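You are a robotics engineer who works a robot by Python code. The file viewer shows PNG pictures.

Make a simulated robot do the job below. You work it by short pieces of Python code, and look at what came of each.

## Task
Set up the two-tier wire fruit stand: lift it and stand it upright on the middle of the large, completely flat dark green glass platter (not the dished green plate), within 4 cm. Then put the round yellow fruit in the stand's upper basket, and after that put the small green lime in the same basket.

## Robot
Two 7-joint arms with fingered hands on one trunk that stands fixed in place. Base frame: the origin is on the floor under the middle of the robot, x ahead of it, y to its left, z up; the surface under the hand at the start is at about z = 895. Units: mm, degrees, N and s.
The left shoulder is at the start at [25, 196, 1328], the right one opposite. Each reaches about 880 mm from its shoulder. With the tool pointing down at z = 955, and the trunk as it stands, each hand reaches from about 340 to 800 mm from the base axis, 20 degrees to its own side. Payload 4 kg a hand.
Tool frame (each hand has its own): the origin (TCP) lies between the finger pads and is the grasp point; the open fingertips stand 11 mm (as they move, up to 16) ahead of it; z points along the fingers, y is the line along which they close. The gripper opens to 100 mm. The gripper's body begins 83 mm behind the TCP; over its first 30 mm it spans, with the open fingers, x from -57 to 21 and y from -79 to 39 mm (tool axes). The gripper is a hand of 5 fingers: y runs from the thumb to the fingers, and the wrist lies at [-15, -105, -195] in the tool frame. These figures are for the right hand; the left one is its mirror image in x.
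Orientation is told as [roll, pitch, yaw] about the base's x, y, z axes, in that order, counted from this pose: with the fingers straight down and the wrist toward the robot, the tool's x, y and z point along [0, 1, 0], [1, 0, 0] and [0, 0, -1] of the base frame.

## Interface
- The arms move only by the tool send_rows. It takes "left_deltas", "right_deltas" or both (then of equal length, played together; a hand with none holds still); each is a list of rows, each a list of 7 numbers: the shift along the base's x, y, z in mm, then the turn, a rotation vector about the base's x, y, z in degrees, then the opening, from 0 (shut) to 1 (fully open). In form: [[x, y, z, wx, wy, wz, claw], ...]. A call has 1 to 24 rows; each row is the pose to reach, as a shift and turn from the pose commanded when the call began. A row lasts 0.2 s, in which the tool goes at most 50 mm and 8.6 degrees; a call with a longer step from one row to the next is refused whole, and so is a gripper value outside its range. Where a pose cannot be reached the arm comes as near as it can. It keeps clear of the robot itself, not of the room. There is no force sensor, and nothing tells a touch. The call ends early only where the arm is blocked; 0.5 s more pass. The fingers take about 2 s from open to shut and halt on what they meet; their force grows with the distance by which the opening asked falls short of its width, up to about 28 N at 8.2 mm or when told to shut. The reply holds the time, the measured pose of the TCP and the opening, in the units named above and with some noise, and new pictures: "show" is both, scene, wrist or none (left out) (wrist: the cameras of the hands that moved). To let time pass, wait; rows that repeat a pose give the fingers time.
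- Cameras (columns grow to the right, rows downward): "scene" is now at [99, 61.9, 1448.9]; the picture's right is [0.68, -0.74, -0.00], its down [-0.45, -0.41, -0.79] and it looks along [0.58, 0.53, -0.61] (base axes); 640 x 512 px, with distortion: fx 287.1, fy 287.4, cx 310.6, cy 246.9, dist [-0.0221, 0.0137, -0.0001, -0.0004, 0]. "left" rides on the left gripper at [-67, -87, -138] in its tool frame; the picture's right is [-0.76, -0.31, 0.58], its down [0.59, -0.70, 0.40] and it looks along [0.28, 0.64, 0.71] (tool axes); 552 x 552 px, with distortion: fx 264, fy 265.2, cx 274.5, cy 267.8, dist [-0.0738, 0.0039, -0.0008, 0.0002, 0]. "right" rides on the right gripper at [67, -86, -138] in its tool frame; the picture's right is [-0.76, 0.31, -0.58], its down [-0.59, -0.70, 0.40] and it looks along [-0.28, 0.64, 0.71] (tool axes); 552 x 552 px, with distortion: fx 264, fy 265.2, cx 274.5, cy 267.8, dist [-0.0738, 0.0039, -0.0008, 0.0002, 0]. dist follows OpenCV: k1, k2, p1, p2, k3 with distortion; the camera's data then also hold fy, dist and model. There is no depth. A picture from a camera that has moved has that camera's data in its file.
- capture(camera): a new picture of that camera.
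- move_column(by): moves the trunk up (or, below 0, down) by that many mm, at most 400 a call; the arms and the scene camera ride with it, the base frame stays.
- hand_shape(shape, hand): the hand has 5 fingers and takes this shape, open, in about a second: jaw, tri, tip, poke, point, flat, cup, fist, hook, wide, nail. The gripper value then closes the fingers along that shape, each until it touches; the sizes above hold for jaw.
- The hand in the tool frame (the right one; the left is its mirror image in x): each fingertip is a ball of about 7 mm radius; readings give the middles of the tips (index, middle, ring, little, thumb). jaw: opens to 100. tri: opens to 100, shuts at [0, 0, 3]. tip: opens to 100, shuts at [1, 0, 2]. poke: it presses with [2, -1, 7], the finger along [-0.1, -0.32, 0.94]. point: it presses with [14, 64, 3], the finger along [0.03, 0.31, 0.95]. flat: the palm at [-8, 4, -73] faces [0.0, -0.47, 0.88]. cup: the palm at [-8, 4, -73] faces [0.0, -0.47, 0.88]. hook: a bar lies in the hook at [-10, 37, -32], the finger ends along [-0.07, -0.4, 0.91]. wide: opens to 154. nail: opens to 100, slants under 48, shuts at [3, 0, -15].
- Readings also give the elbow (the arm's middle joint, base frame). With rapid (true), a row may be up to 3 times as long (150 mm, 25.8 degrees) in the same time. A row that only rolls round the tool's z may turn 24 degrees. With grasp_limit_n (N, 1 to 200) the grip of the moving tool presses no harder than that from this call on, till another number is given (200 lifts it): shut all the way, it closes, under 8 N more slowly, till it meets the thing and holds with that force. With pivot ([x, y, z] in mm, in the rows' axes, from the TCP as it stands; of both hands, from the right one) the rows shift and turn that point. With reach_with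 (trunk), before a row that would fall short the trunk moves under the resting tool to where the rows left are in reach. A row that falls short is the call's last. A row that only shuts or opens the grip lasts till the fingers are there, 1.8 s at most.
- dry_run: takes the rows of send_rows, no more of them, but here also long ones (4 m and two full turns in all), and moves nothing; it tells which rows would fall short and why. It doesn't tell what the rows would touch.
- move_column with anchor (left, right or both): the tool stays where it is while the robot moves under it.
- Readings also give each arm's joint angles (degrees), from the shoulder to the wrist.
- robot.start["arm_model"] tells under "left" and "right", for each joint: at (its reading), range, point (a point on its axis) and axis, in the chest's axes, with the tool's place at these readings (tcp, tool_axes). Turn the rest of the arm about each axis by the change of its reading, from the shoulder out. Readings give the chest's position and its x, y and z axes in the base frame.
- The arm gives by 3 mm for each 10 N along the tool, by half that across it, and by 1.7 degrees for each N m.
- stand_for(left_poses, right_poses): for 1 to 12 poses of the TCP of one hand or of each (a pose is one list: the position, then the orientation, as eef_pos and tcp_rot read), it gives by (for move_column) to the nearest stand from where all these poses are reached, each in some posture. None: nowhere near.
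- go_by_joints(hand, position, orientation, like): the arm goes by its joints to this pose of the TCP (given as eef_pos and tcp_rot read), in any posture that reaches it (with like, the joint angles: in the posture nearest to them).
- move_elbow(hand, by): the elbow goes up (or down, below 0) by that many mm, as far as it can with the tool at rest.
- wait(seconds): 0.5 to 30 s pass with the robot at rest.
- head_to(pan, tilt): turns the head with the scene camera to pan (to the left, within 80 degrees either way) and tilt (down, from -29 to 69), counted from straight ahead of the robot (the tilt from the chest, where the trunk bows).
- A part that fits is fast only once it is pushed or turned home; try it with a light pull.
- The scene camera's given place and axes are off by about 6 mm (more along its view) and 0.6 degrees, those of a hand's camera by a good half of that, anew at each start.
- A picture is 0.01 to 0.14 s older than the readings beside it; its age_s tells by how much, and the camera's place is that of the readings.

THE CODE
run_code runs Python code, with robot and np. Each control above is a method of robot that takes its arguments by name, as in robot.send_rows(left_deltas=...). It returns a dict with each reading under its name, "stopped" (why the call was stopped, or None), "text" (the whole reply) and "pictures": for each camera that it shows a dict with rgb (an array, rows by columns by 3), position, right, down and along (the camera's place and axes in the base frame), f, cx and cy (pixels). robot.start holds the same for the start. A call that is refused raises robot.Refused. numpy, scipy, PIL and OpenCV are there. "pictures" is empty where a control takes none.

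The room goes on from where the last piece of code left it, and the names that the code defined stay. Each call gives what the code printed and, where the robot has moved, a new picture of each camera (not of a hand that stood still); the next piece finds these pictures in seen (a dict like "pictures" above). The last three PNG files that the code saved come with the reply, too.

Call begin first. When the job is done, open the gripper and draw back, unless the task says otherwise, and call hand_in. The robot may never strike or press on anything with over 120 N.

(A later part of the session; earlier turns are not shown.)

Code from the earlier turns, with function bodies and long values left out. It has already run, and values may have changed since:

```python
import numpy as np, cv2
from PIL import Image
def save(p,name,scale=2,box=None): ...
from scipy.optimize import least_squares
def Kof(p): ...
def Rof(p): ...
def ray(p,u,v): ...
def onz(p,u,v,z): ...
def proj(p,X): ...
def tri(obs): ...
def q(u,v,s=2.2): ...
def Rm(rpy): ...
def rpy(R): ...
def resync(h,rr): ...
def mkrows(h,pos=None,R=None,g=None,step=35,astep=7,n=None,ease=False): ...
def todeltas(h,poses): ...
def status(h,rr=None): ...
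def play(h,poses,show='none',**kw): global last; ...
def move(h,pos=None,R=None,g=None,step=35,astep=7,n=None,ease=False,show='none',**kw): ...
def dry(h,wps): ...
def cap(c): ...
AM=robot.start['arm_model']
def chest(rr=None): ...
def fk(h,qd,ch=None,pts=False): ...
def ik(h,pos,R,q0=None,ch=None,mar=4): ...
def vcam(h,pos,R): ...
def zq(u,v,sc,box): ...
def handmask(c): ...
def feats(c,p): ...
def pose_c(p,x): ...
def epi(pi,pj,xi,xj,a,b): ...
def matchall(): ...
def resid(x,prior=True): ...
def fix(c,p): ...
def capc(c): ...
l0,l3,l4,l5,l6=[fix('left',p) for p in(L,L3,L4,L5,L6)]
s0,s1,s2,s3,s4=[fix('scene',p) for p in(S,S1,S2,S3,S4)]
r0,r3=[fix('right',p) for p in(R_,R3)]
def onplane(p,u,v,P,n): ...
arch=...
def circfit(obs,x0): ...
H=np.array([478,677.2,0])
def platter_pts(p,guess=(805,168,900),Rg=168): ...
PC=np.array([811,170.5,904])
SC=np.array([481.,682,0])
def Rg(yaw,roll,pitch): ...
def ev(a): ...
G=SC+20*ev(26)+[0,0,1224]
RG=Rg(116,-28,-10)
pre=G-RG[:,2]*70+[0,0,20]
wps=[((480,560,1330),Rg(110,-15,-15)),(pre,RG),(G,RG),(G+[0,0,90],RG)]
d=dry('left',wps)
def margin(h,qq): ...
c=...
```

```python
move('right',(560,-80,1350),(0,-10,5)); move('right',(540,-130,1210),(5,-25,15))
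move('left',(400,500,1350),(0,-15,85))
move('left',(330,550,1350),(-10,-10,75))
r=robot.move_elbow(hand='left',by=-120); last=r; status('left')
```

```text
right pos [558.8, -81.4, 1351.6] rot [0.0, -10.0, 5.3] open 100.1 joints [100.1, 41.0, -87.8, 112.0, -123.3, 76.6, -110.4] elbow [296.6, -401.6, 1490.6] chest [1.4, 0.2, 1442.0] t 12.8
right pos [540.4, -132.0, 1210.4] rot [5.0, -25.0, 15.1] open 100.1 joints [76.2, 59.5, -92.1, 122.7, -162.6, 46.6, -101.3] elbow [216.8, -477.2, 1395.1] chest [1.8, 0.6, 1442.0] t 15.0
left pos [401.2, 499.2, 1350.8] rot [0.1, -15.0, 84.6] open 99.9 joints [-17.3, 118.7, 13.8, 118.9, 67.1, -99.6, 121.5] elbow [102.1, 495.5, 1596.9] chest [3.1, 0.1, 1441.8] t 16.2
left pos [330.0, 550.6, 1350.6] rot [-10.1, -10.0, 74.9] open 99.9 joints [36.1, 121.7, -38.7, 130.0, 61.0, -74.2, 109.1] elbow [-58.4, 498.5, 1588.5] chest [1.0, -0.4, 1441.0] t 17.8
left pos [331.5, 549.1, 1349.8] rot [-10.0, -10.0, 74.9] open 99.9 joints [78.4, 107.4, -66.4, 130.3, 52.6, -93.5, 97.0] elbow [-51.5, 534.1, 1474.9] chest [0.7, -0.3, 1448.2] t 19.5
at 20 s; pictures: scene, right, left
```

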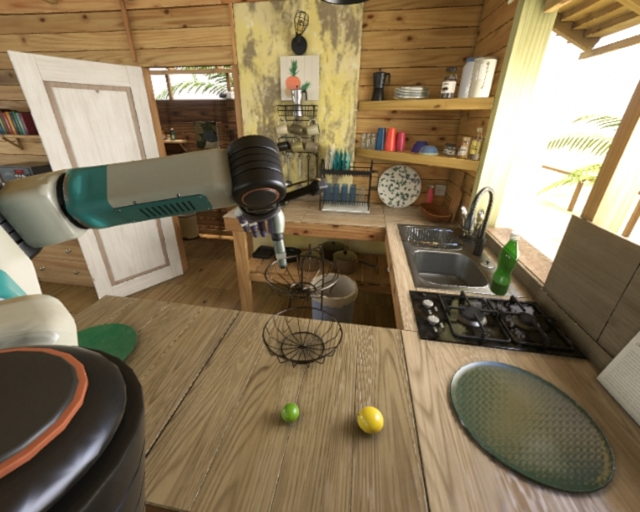

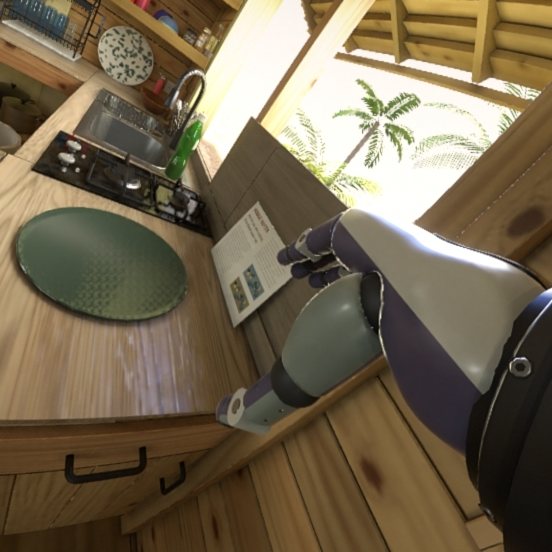

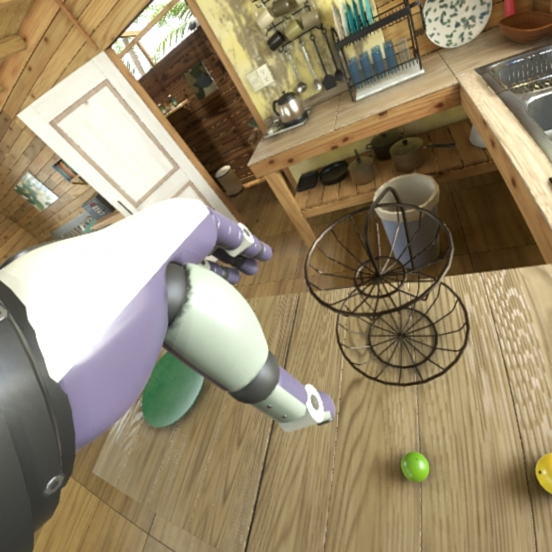

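```python
r=robot.move_elbow(hand='left',by=-70); last=r; status('left')
wps[0]=((420,620,1330),Rg(100,-22,-10))
d=dry('left',wps)
```

```text
left pos [331.6, 549.3, 1349.8] rot [-10.1, -10.0, 74.9] open 99.9 joints [118.3, 105.4, -97.3, 130.0, 47.7, -103.5, 88.6] elbow [-31.4, 537.0, 1407.6] chest [2.2, 1.5, 1440.1] t 21.4
every row is in reach
left fingertips at the last pose, as now bent (base frame): [[869.0, 178.0, 1242.0], [865.0, 191.0, 1231.0], [857.0, 206.0, 1226.0], [839.0, 222.0, 1237.0], [773.0, 121.0, 1219.0]]
at 21 s; pictures: scene
```

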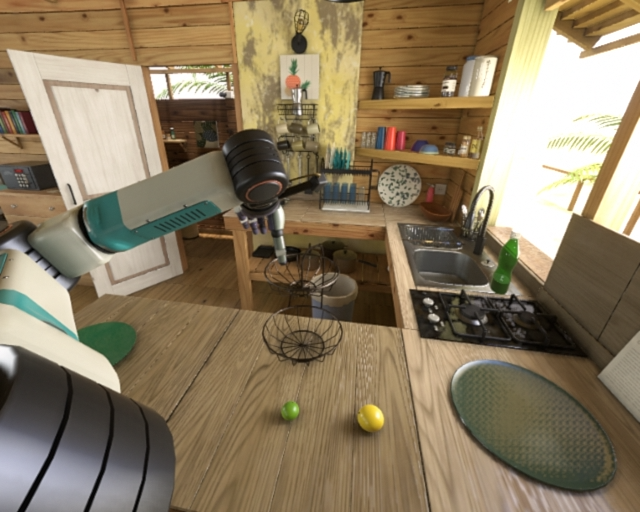

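```python
l7=capc('left')
move('left',*wps[0]); l8=capc('left')
move('left',pre,RG,g=0.55); 
robot.wait(seconds=0.5)
l9=capc('left'); s9=capc('scene')
print(last['left_fingertips'])
archrz=np.array([[3,1125],[3,1165],[3,1201],[10,1217],[25,1228],[44,1231],[70,1226],[95,1220],[108,1211],[117,1197],[130,1165],[139,1140],[137,1060],[132,968]])
ARCH=H+np.outer(archrz[:,0],ev(27))+np.outer(archrz[:,1],[0,0,1])
def over(p,name,curves=(),pts=(),sc=4,box=None):
    box=box or (0,0,p['rgb'].shape[1],p['rgb'].shape[0])
    im=np.array(Image.fromarray(p['rgb']).crop(box).resize((int((box[2]-box[0])*sc),int((box[3]-box[1])*sc)),Image.LANCZOS))
    T=lambda X:((proj(p,X)-box[:2]+.5)*sc-.5).round().astype(np.int32)
    for c in curves: cv2.polylines(im,[T(c)],False,(0,255,255),1,cv2.LINE_AA)
    for x in pts: cv2.circle(im,tuple(int(a) for a in T(x)[0]),4,(255,0,0),-1)
    Image.fromarray(im).save(name)
def ring(c,z,R): th=np.linspace(0,2*np.pi,60); return np.c_[c[0]+R*np.cos(th),c[1]+R*np.sin(th),np.full(60,z)]
cv_=[ARCH,ring(SC,1180,105),ring(SC,968,123),ring(SC,1122,40)]
over(l8,'a.png',cv_,[G],3.5,(200,130,552,500));over(l9,'b.png',cv_,[G],3.5,(200,130,552,500));over(s9,'c.png',cv_,[G],6,(220,180,400,390))
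```

```text
left pos [419.9, 620.2, 1331.1] rot [-22.4, -9.4, 103.7] open 99.9 joints [111.4, 89.0, -103.7, 106.8, 41.2, -101.1, 119.0] elbow [59.5, 537.6, 1444.4] chest [2.4, 1.6, 1440.1] t 22.8
left pos [475.1, 665.8, 1305.7] rot [-27.9, -8.8, 120.6] open 61.4 joints [107.3, 75.5, -110.1, 85.5, 42.5, -97.4, 135.2] elbow [128.8, 521.3, 1465.2] chest [1.6, 0.3, 1444.2] t 23.9
[[-5.4, 36.7, 4.3], [10.9, 35.9, 4.2], [27.3, 37.2, 0.9], [42.6, 37.8, -14.3], [0.8, -38.2, 2.7]]
at 24 s; pictures: scene, left, a.png, b.png, c.png
```

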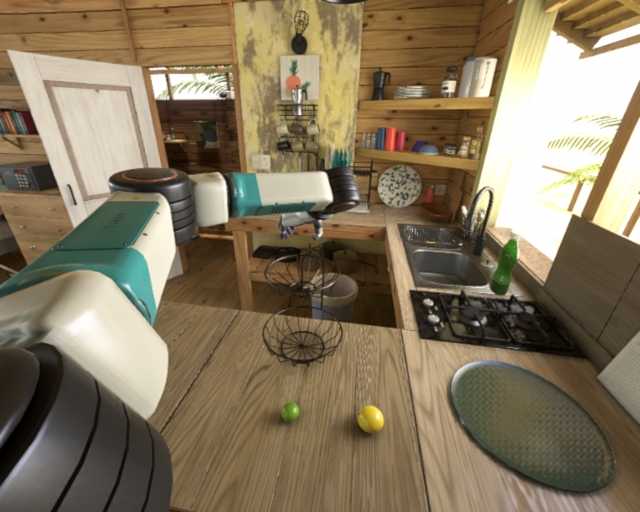

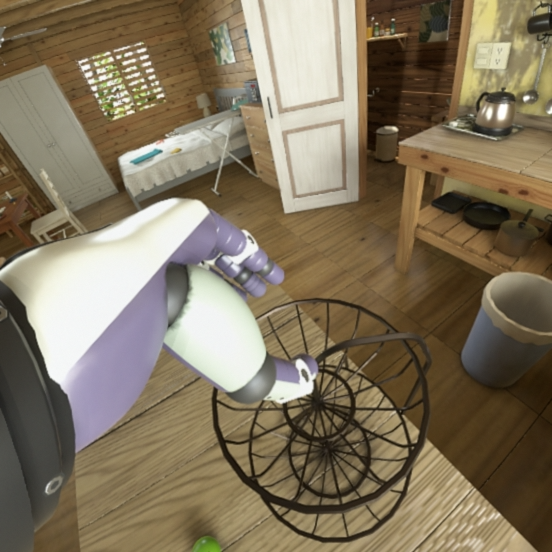

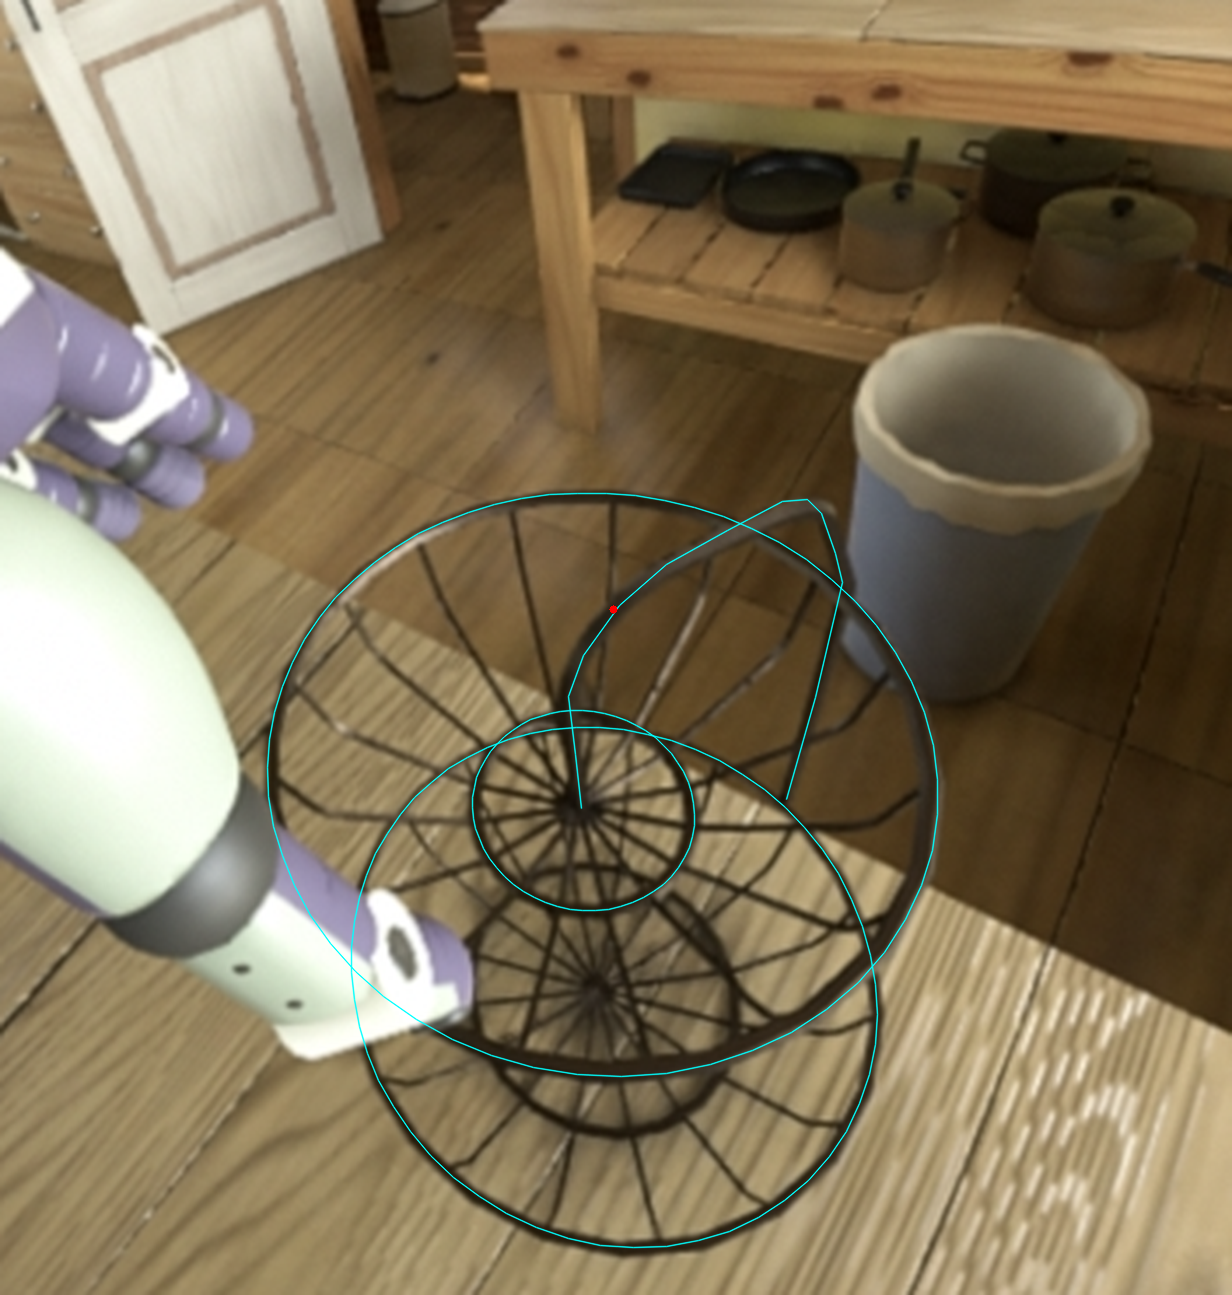

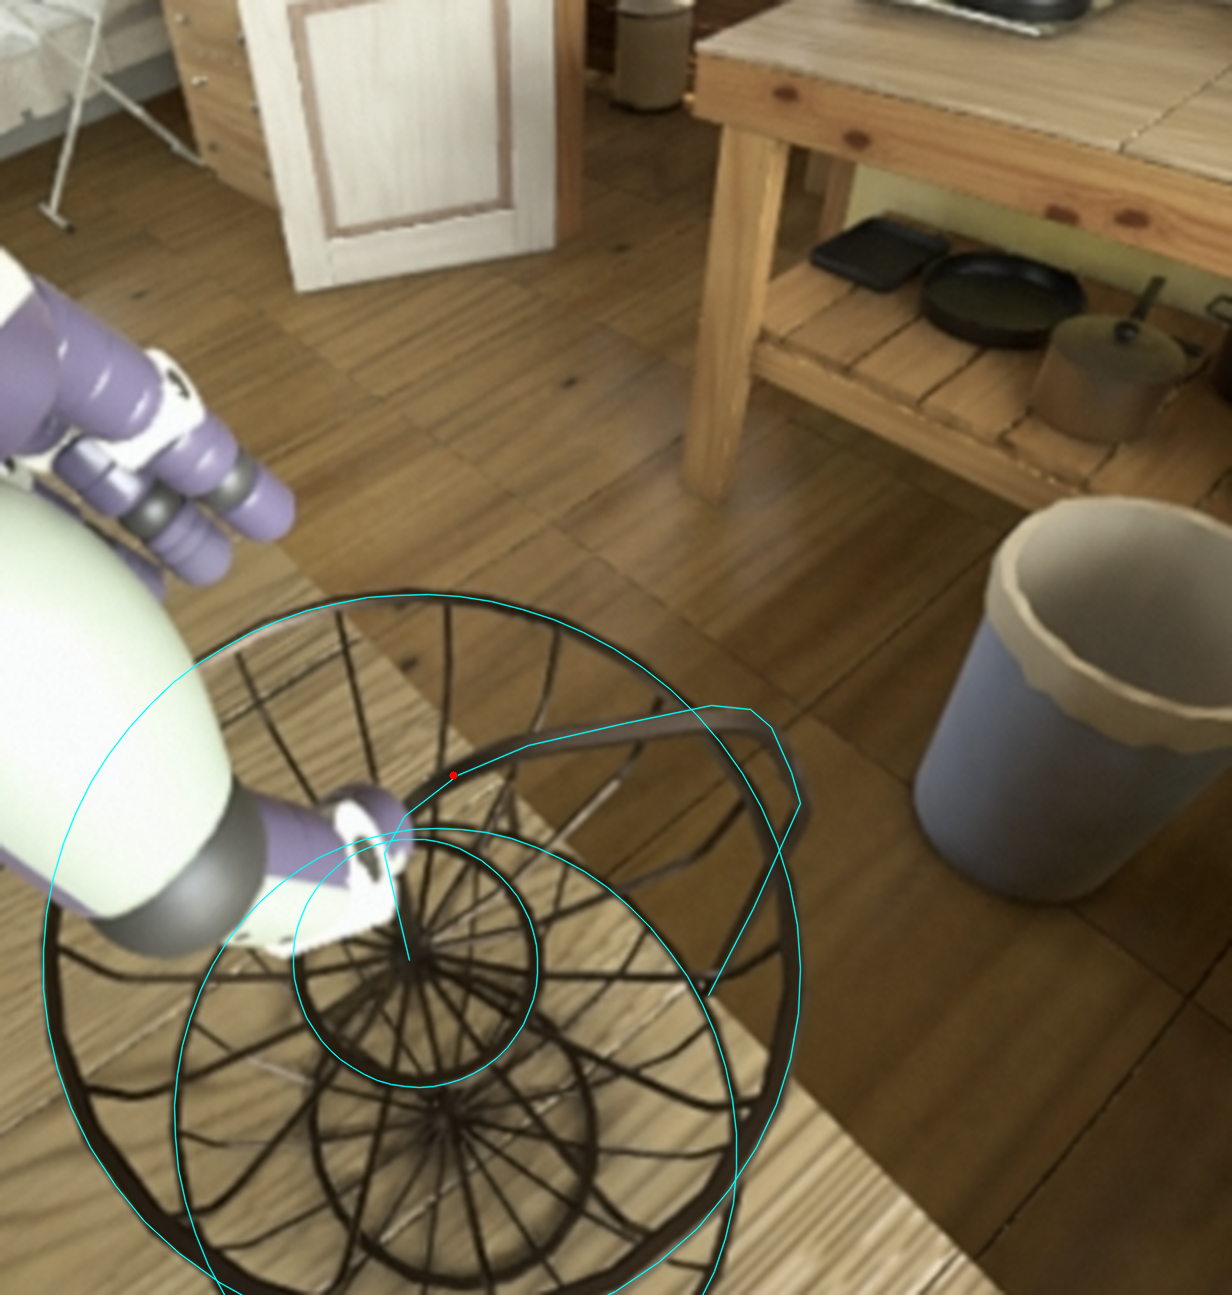

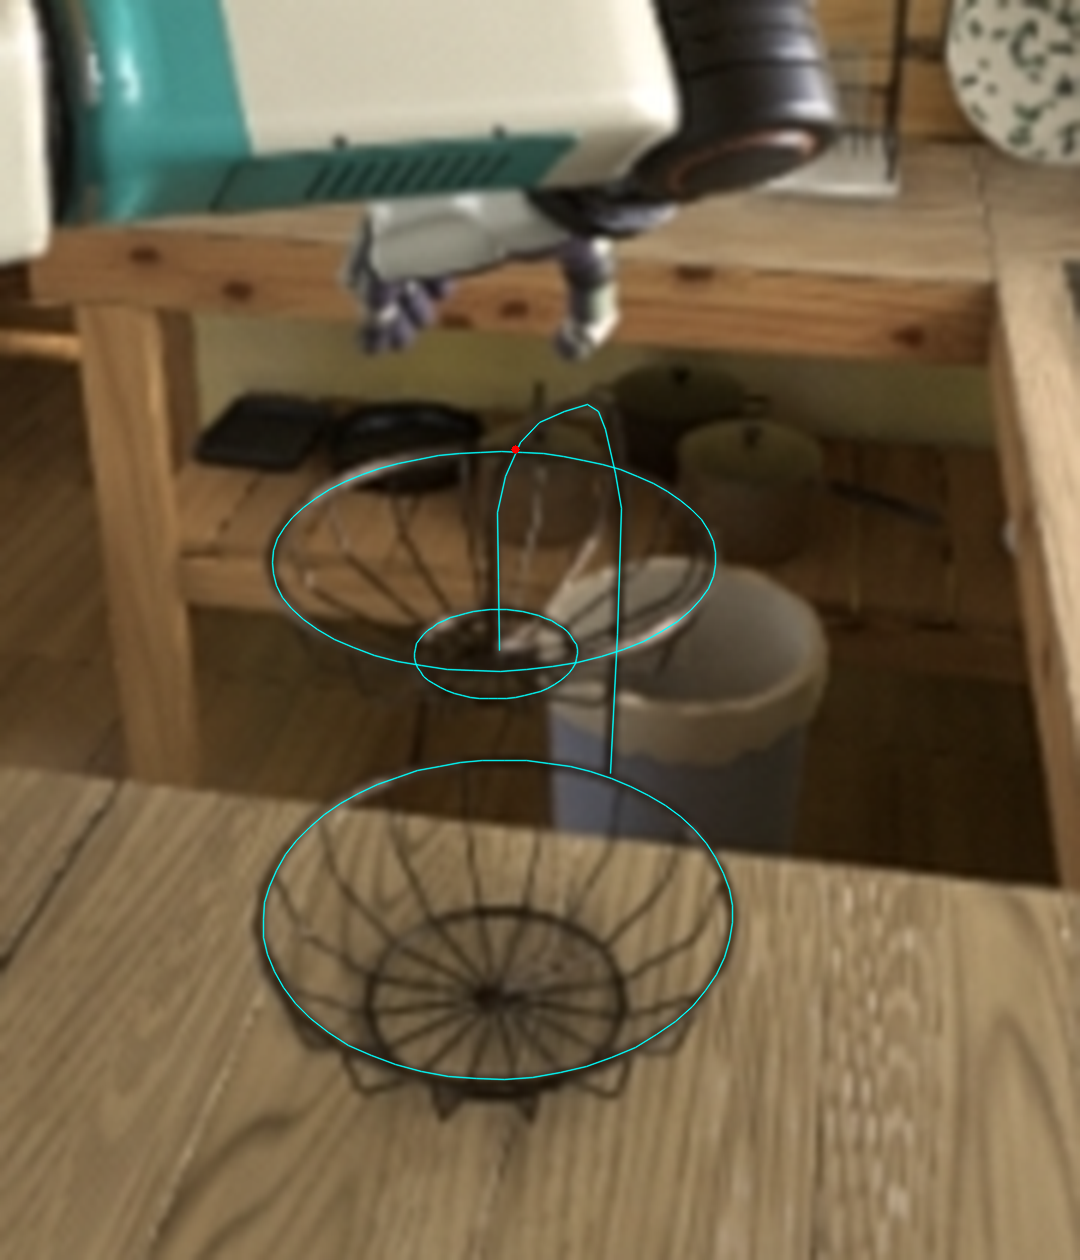

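```python
from scipy.interpolate import CubicSpline
b8=(200,130)
archobs=[arch['l6'][:3]+(arch['l6'][3][:11],),arch['l5'],arch['l4'][:3]+(arch['l4'][3][:10],),arch['s0'][:3]+(arch['s0'][3][:8],),
 (l8,3.5,b8,[(572,770),(566,700),(578,655),(612,607),(660,573),(720,545),(780,518),(815,508)]),
 (l9,3.5,b8,[(400,900),(420,795),(455,770),(510,748),(570,738),(650,728),(720,718),(762,724),(790,765)])]
init=np.array([[1,1130],[1,1165],[1,1200],[9,1217],[25,1228],[44,1231],[70,1226],[95,1220],[110,1209],[122,1188],[133,1160]])
C0=H+np.outer(init[:,0],ev(27))+np.outer(init[:,1],[0,0,1]); tt=np.r_[0,np.cumsum(np.linalg.norm(np.diff(C0,axis=0),axis=1))]
ts=np.linspace(0,tt[-1],400); nn=ev(117)
Tn=CubicSpline(tt,C0)(tt,1);Tn/=np.linalg.norm(Tn,axis=1)[:,None];Nn=np.cross(Tn,nn)
def curve(x): return CubicSpline(tt,C0+Nn*x[:11,None]+nn*x[11:,None])(ts)
def f(x):
    C=curve(x);out=[]
    for p,sc,b,pts in archobs:
        uv=proj(p,C)
        for a in pts:
            a=np.array(zq(*a,sc,b));k=np.argmin(np.linalg.norm(uv[:-1]-a,axis=1));t=uv[k+1]-uv[k];t/=np.linalg.norm(t);out.append(t[0]*(a-uv[k])[1]-t[1]*(a-uv[k])[0])
    return np.r_[out,0.05*x,0.7*np.diff(x[11:],2),0.2*np.diff(x[:11],2)]
sA=least_squares(f,np.zeros(22)+.01,diff_step=None);CA=curve(sA.x)
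print(np.sqrt(np.mean(sA.fun[:55]**2)))
for X in CA[::20]: print(X,((X-SC)@ev(24)).round(1),((X-SC)@ev(114)).round(1))
over(l9,'a.png',[CA],[G],6,(270,290,450,430))
```

```text
0.6567291384343162
[ 480.1  681.5 1129.3] -1.0 -0.1
[ 480.7  682.1 1142.4] -0.2 0.2
[ 480.4  682.2 1155.4] -0.5 0.4
[ 479.7  682.  1168.3] -1.1 0.5
[ 479.5  681.9 1180.9] -1.4 0.5
[ 480.2  682.1 1192.9] -0.7 0.4
[ 482.5  682.9 1204.3] 1.7 0.3
[ 487.1  684.7 1214.7] 6.6 0.0
[ 494.5  687.6 1223.8] 14.6 -0.4
[ 504.9  691.3 1230. ] 25.7 -1.2
[ 517.1  695.5 1232.5] 38.5 -2.4
[ 529.1  699.8 1231.4] 51.2 -3.3
[ 541.   704.3 1228.8] 63.9 -4.0
[ 553.2  709.2 1227. ] 77.0 -4.5
[ 564.6  714.  1223.6] 89.4 -4.8
[ 574.   718.2 1215.6] 99.7 -4.7
[ 580.9  721.6 1204.8] 107.3 -4.5
[ 585.7  724.2 1193.7] 112.8 -4.1
[ 589.2  726.2 1182.1] 116.8 -3.7
[ 592.   727.9 1169.8] 120.1 -3.2
at 24 s; pictures: a.png
```

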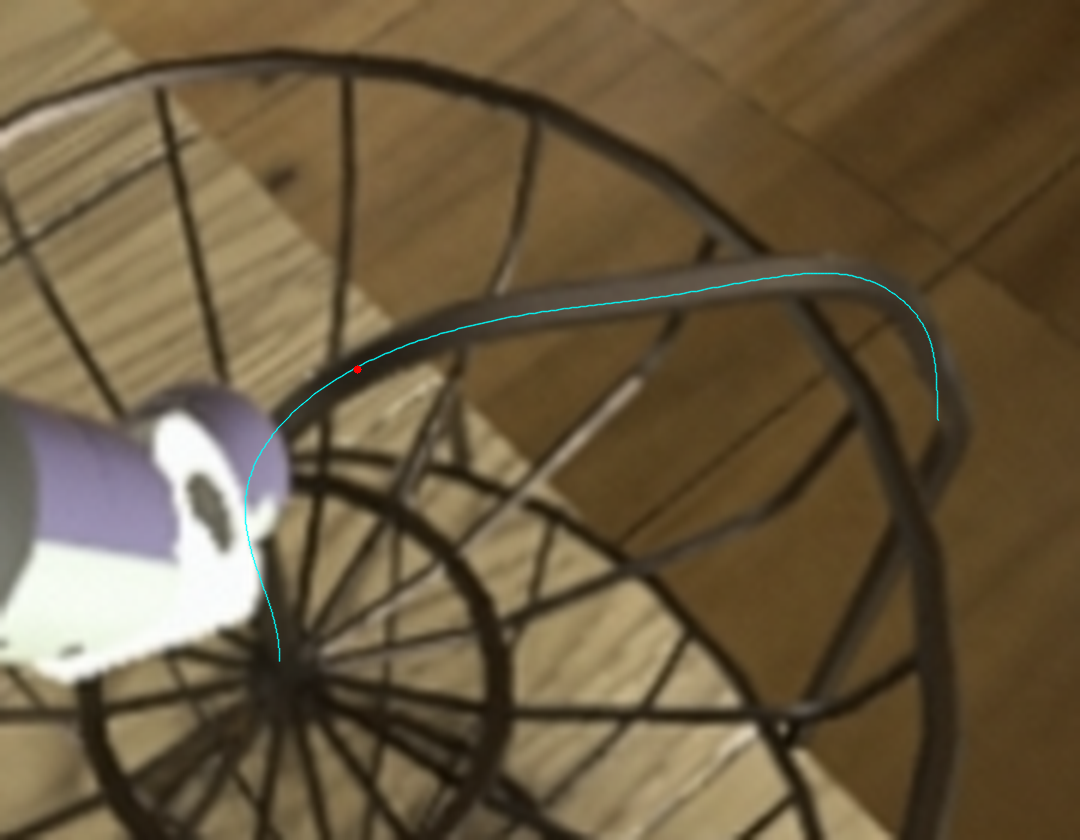

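```python
RG=Rg(110.5,-28,-10); G=np.array([503.4,690.8,1229.3])+RG[:,2]*1.5
move('left',G-RG[:,2]*45+[0,0,5],RG,g=0.5,step=20)
move('left',G,RG,step=12)
last=robot.wait(seconds=0.5);status('left')
def tips(h,rr=None):
    rr=rr or last
    return np.array(rr[h+'_eef_pos'])+np.array(rr[h+'_fingertips'])@Rm(rr[h+'_tcp_rot']).T
print(last['left_fingertips'])
la=capc('left'); sa=capc('scene')
over(la,'a.png',[CA],[G,*tips('left')],5,(200,220,440,440));over(sa,'b.png',[CA],[G,*tips('left')],8,(240,200,380,330))
```

```text
left pos [487.4, 676.1, 1272.2] rot [-28.5, -8.9, 115.0] open 49.9 joints [103.2, 76.3, -110.6, 84.3, 40.9, -88.4, 134.4] elbow [129.3, 520.1, 1457.4] chest [0.5, 0.3, 1442.0] t 25.5
left pos [503.5, 691.5, 1229.9] rot [-28.3, -8.9, 115.1] open 49.9 joints [96.7, 72.2, -111.1, 75.9, 41.8, -81.3, 136.9] elbow [152.7, 513.8, 1451.7] chest [0.5, 0.5, 1442.0] t 27.1
left pos [503.6, 691.3, 1230.0] rot [-28.3, -8.9, 115.1] open 49.9 joints [96.8, 72.2, -111.1, 76.0, 41.8, -81.3, 136.9] elbow [152.7, 513.8, 1451.7] chest [0.5, 0.5, 1442.0] t 27.6
[[-5.9, 32.0, 3.9], [11.0, 32.1, 3.9], [26.8, 32.6, 0.6], [42.6, 33.9, -13.2], [0.4, -32.5, 3.0]]
at 28 s; pictures: scene, left, a.png, b.png
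```

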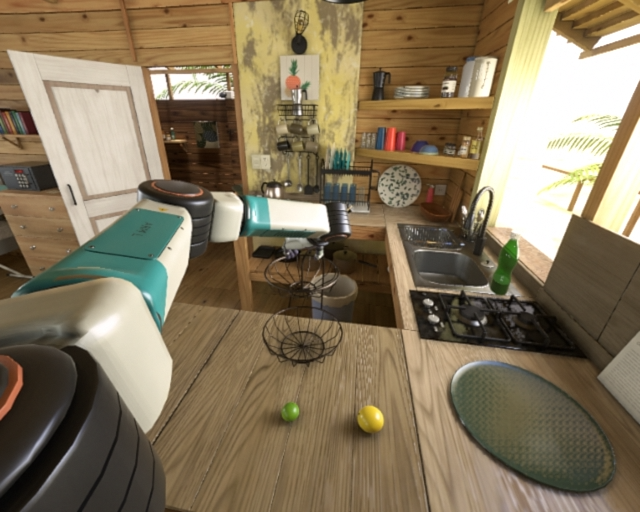

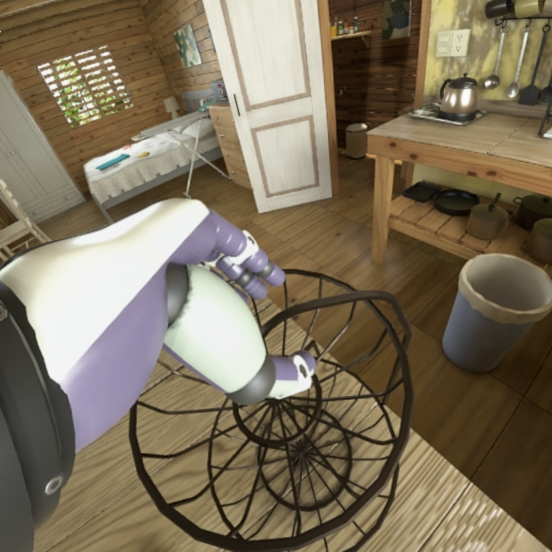

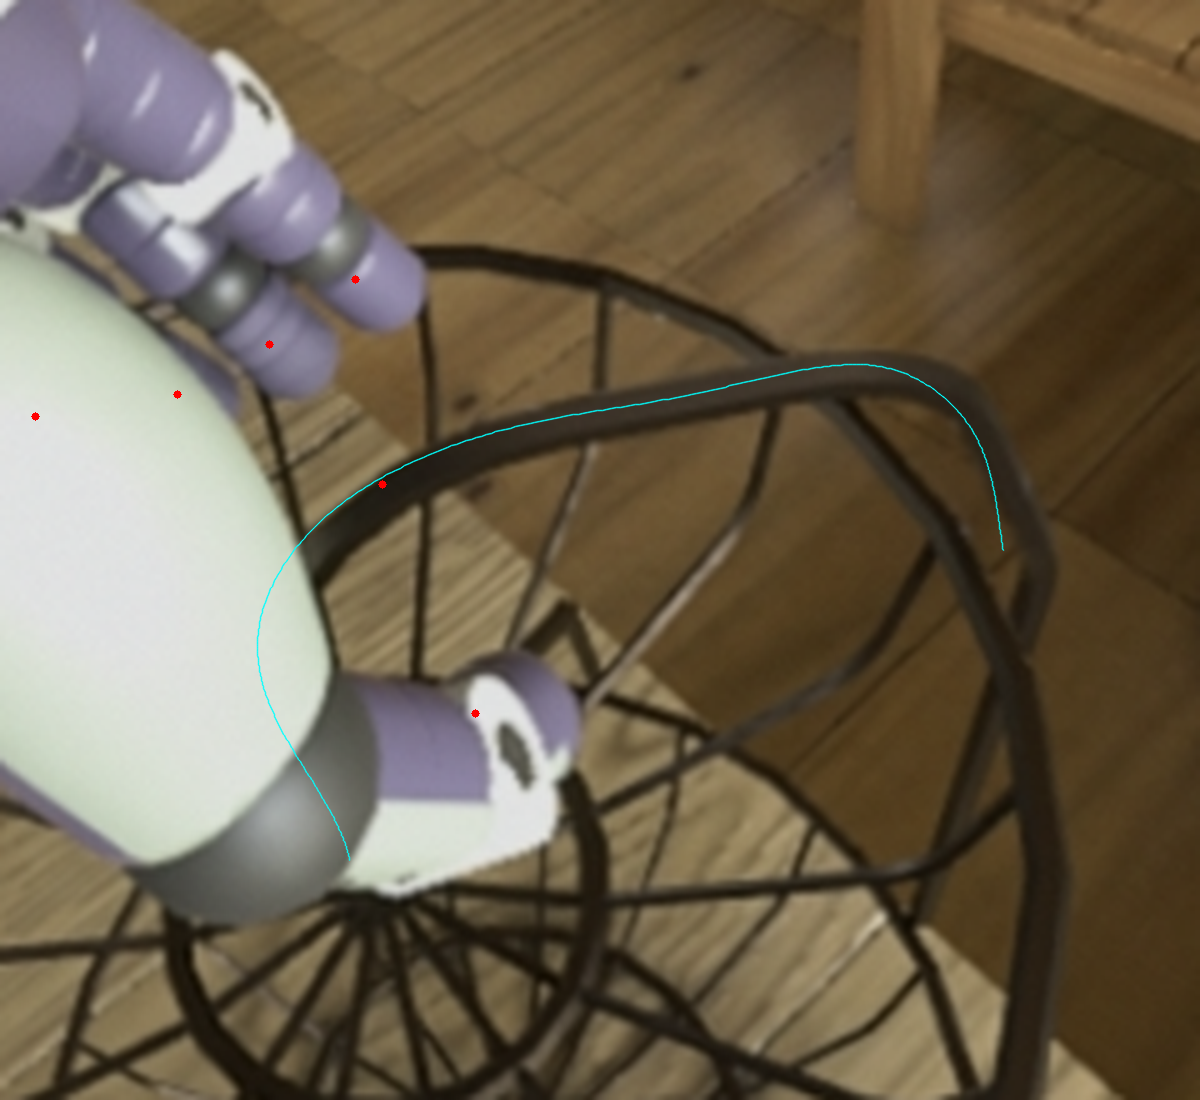

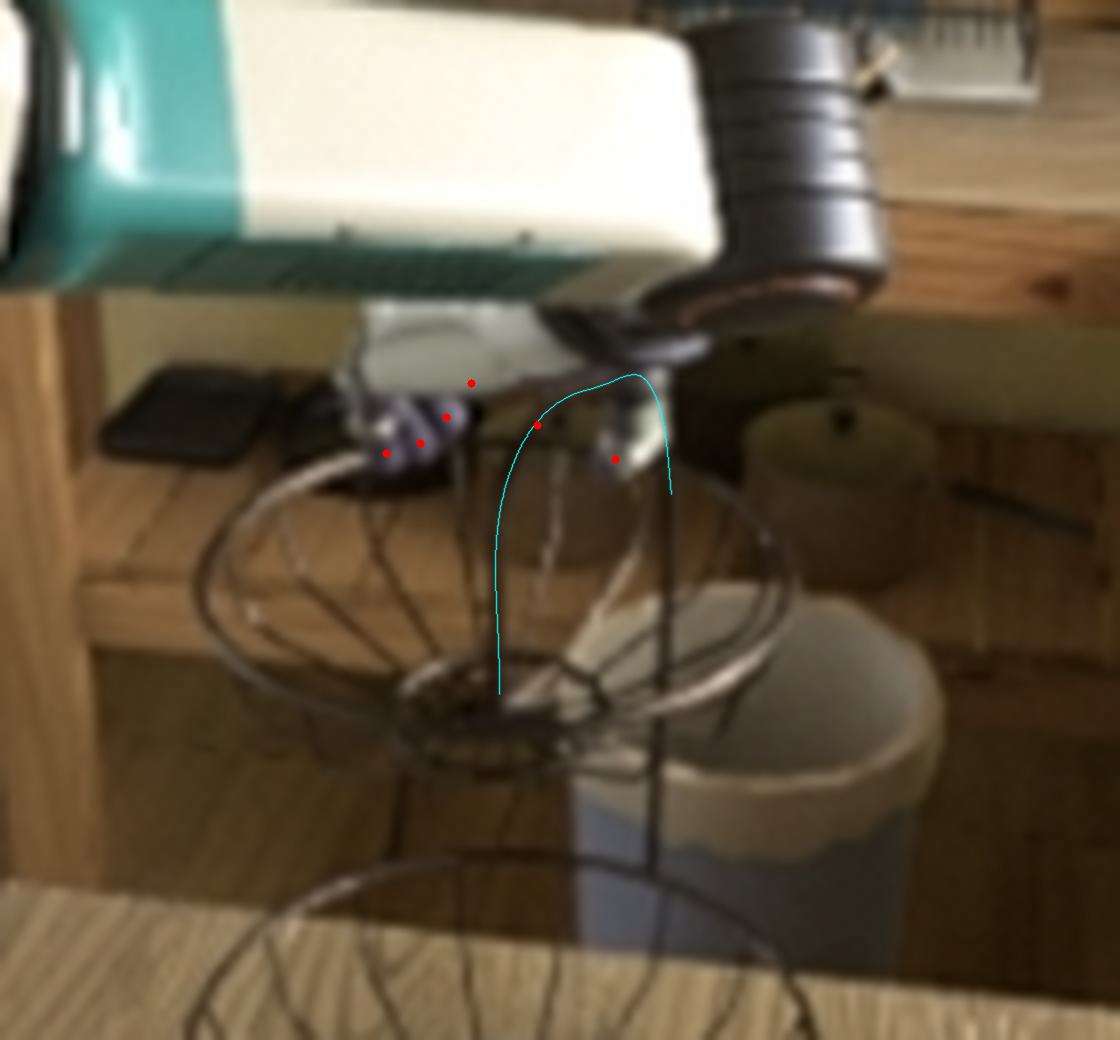

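```python
G2=G+RG[:,2]*3
move('left',G2,RG,n=2)
move('left',g=0.2,n=2)
move('left',g=0.0,n=4)
last=robot.wait(seconds=0.5);status('left');print(last['left_fingertips'])
lb=capc('left'); sb=capc('scene')
over(lb,'a.png',[CA,ring(SC,1180,105)],[G,*tips('left')],5,(200,220,440,440));over(sb,'b.png',cv_[1:],[],6,(220,200,400,390))
```

```text
left pos [504.7, 694.1, 1224.8] rot [-28.3, -8.9, 115.1] open 49.9 joints [96.3, 71.9, -111.1, 75.5, 41.8, -80.9, 137.1] elbow [153.0, 512.1, 1447.1] chest [0.4, 0.6, 1442.0] t 28.6
left pos [504.8, 694.0, 1224.7] rot [-28.3, -8.9, 115.1] open 18.6 joints [96.3, 71.9, -111.1, 75.5, 41.8, -80.9, 137.1] elbow [153.0, 512.1, 1447.1] chest [0.5, 0.6, 1442.0] t 30.1
left pos [505.6, 693.3, 1225.2] rot [-28.3, -8.9, 115.1] open 0.0 joints [96.3, 71.8, -111.1, 75.4, 41.8, -80.9, 137.0] elbow [154.3, 513.4, 1446.4] chest [2.2, 1.1, 1444.7] t 32.7
left pos [505.7, 693.3, 1225.2] rot [-28.5, -8.9, 115.3] open 0.0 joints [96.2, 71.8, -111.1, 75.4, 41.8, -80.9, 137.0] elbow [154.3, 513.4, 1446.4] chest [2.2, 1.1, 1444.7] t 33.2
[[-7.5, 6.1, 2.3], [10.5, 1.7, 4.0], [27.2, 4.3, 0.3], [42.9, 3.4, -13.2], [-1.5, -5.0, 0.7]]
at 33 s; pictures: scene, left, a.png, b.png
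```

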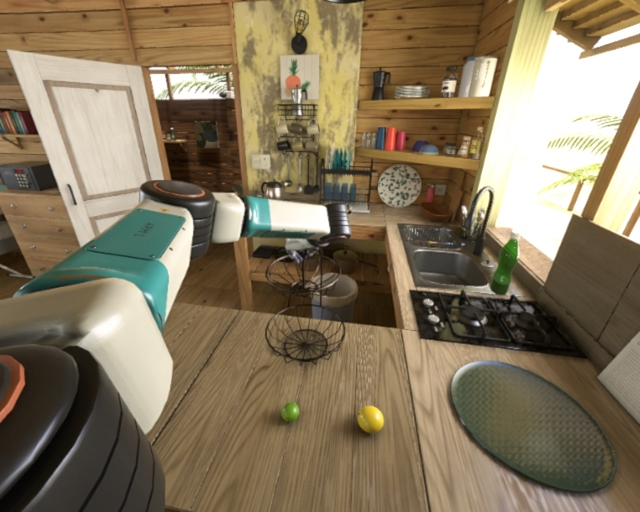

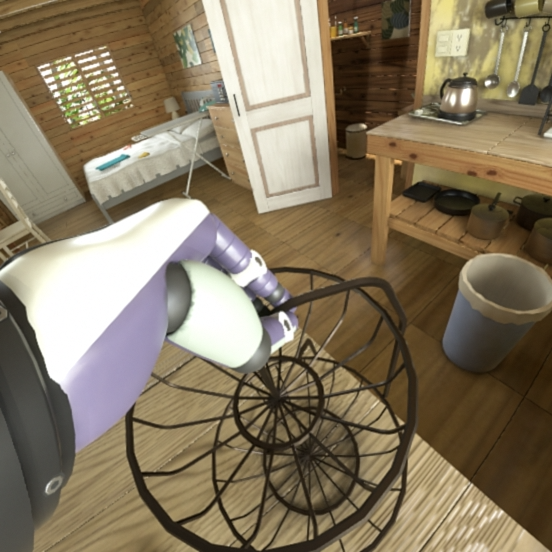

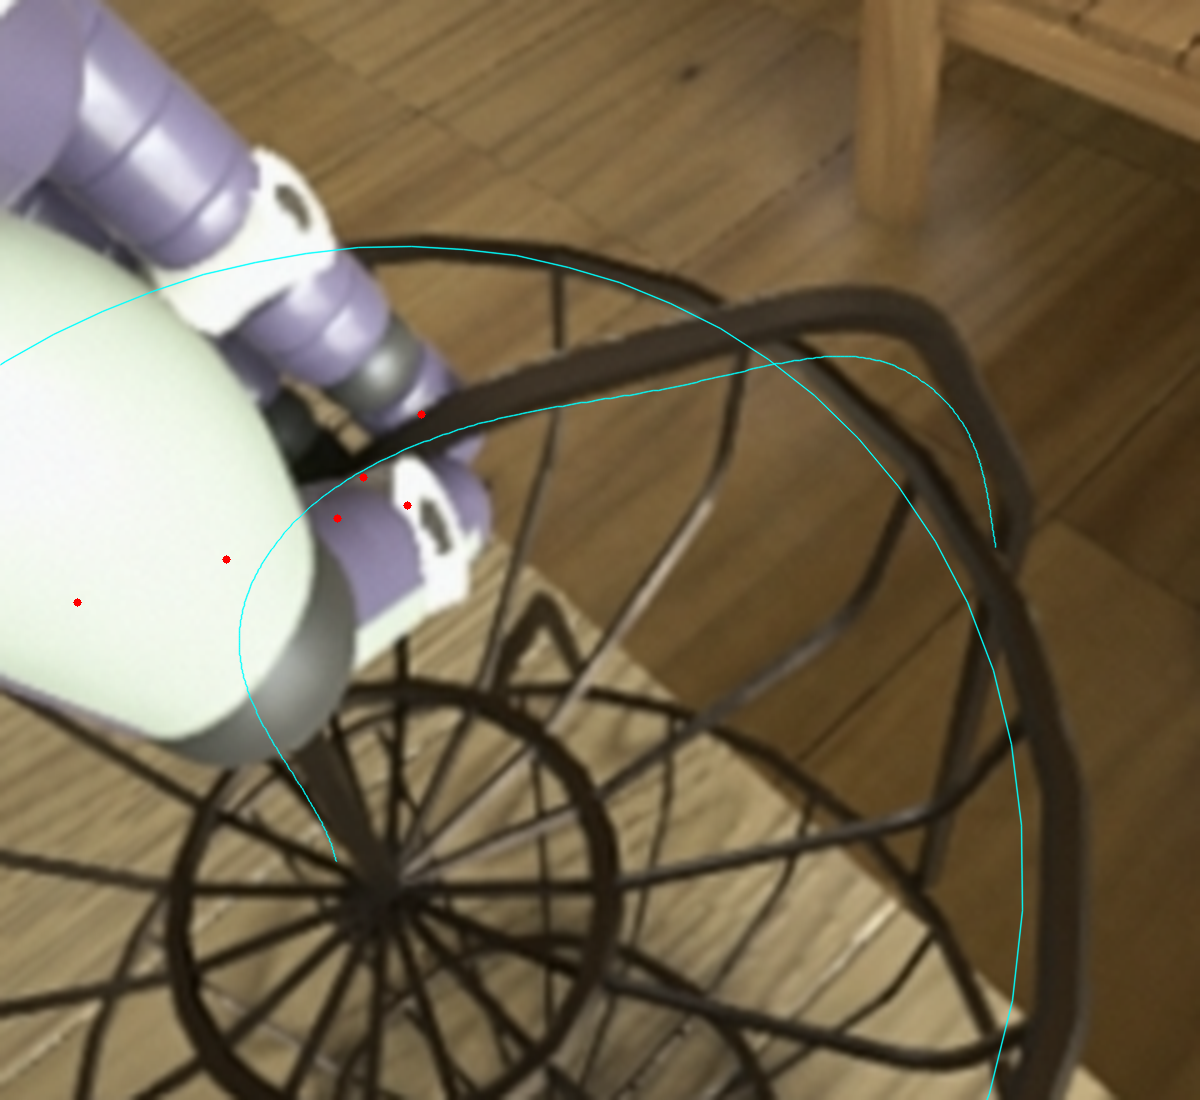

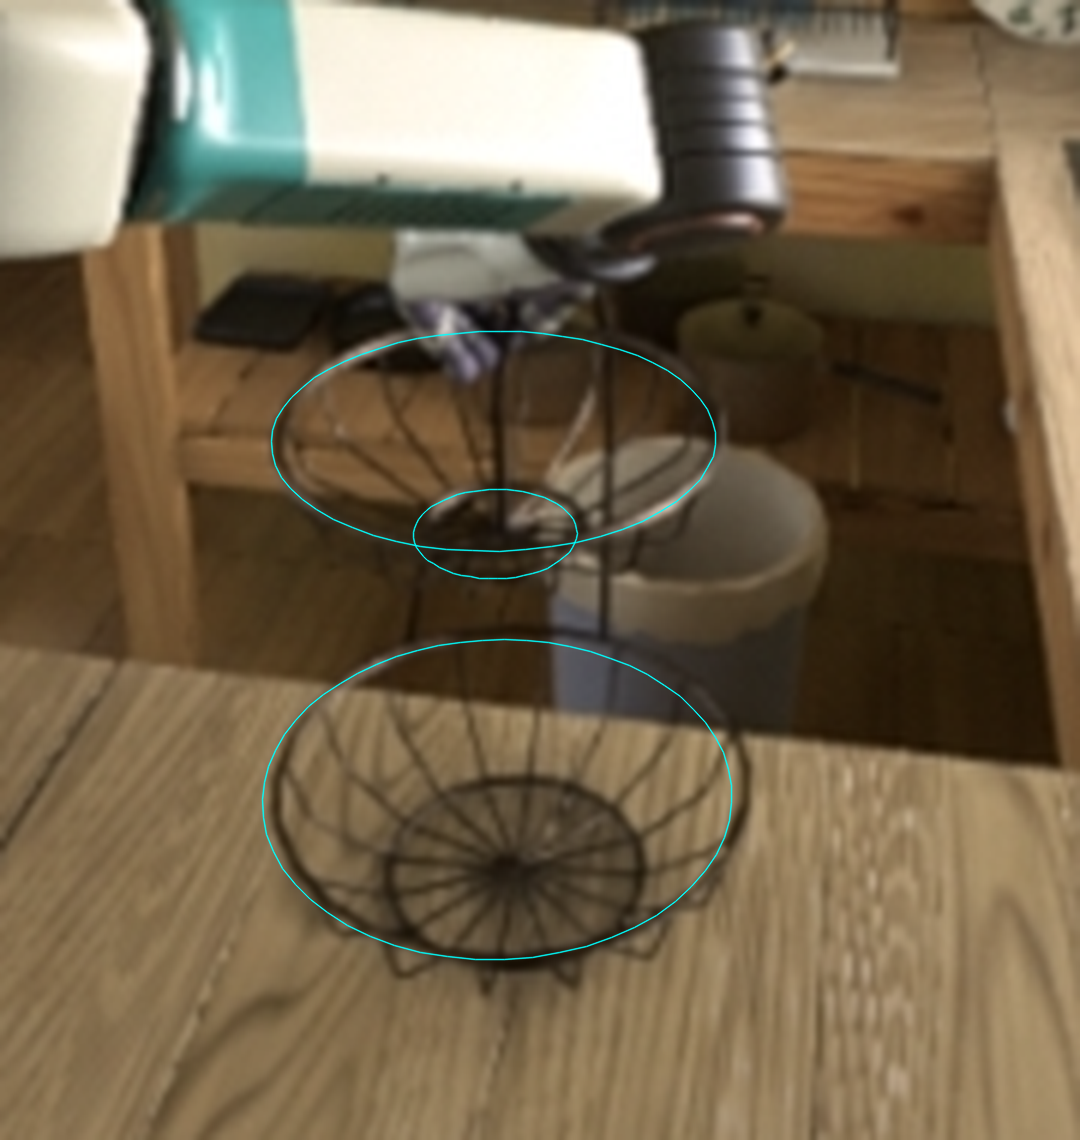

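```python
move('left',G2+[0,0,20],RG,n=5)
last=robot.wait(seconds=0.6);status('left');print(last['left_fingertips'])
lc=capc('left'); sc_=capc('scene')
over(lc,'a.png',[],[],3,(100,220,460,552));over(sc_,'b.png',cv_[1:],[],6,(220,200,400,390))
```

```text
left pos [505.8, 692.5, 1245.6] rot [-28.5, -8.9, 115.3] open 0.0 joints [99.1, 72.3, -111.5, 76.2, 42.1, -82.5, 135.4] elbow [151.6, 511.3, 1456.3] chest [1.6, 0.9, 1446.2] t 35.2
left pos [504.7, 692.3, 1245.5] rot [-28.5, -8.9, 115.3] open 0.0 joints [99.0, 72.4, -111.5, 76.4, 42.1, -82.6, 135.5] elbow [151.6, 511.3, 1456.3] chest [1.6, 0.9, 1446.2] t 35.8
[[-5.2, 5.2, 0.9], [11.2, 1.3, 2.9], [27.2, 4.3, 0.3], [42.9, 3.4, -13.2], [-0.3, -4.1, 1.3]]
at 36 s; pictures: scene, left, a.png, b.png
```

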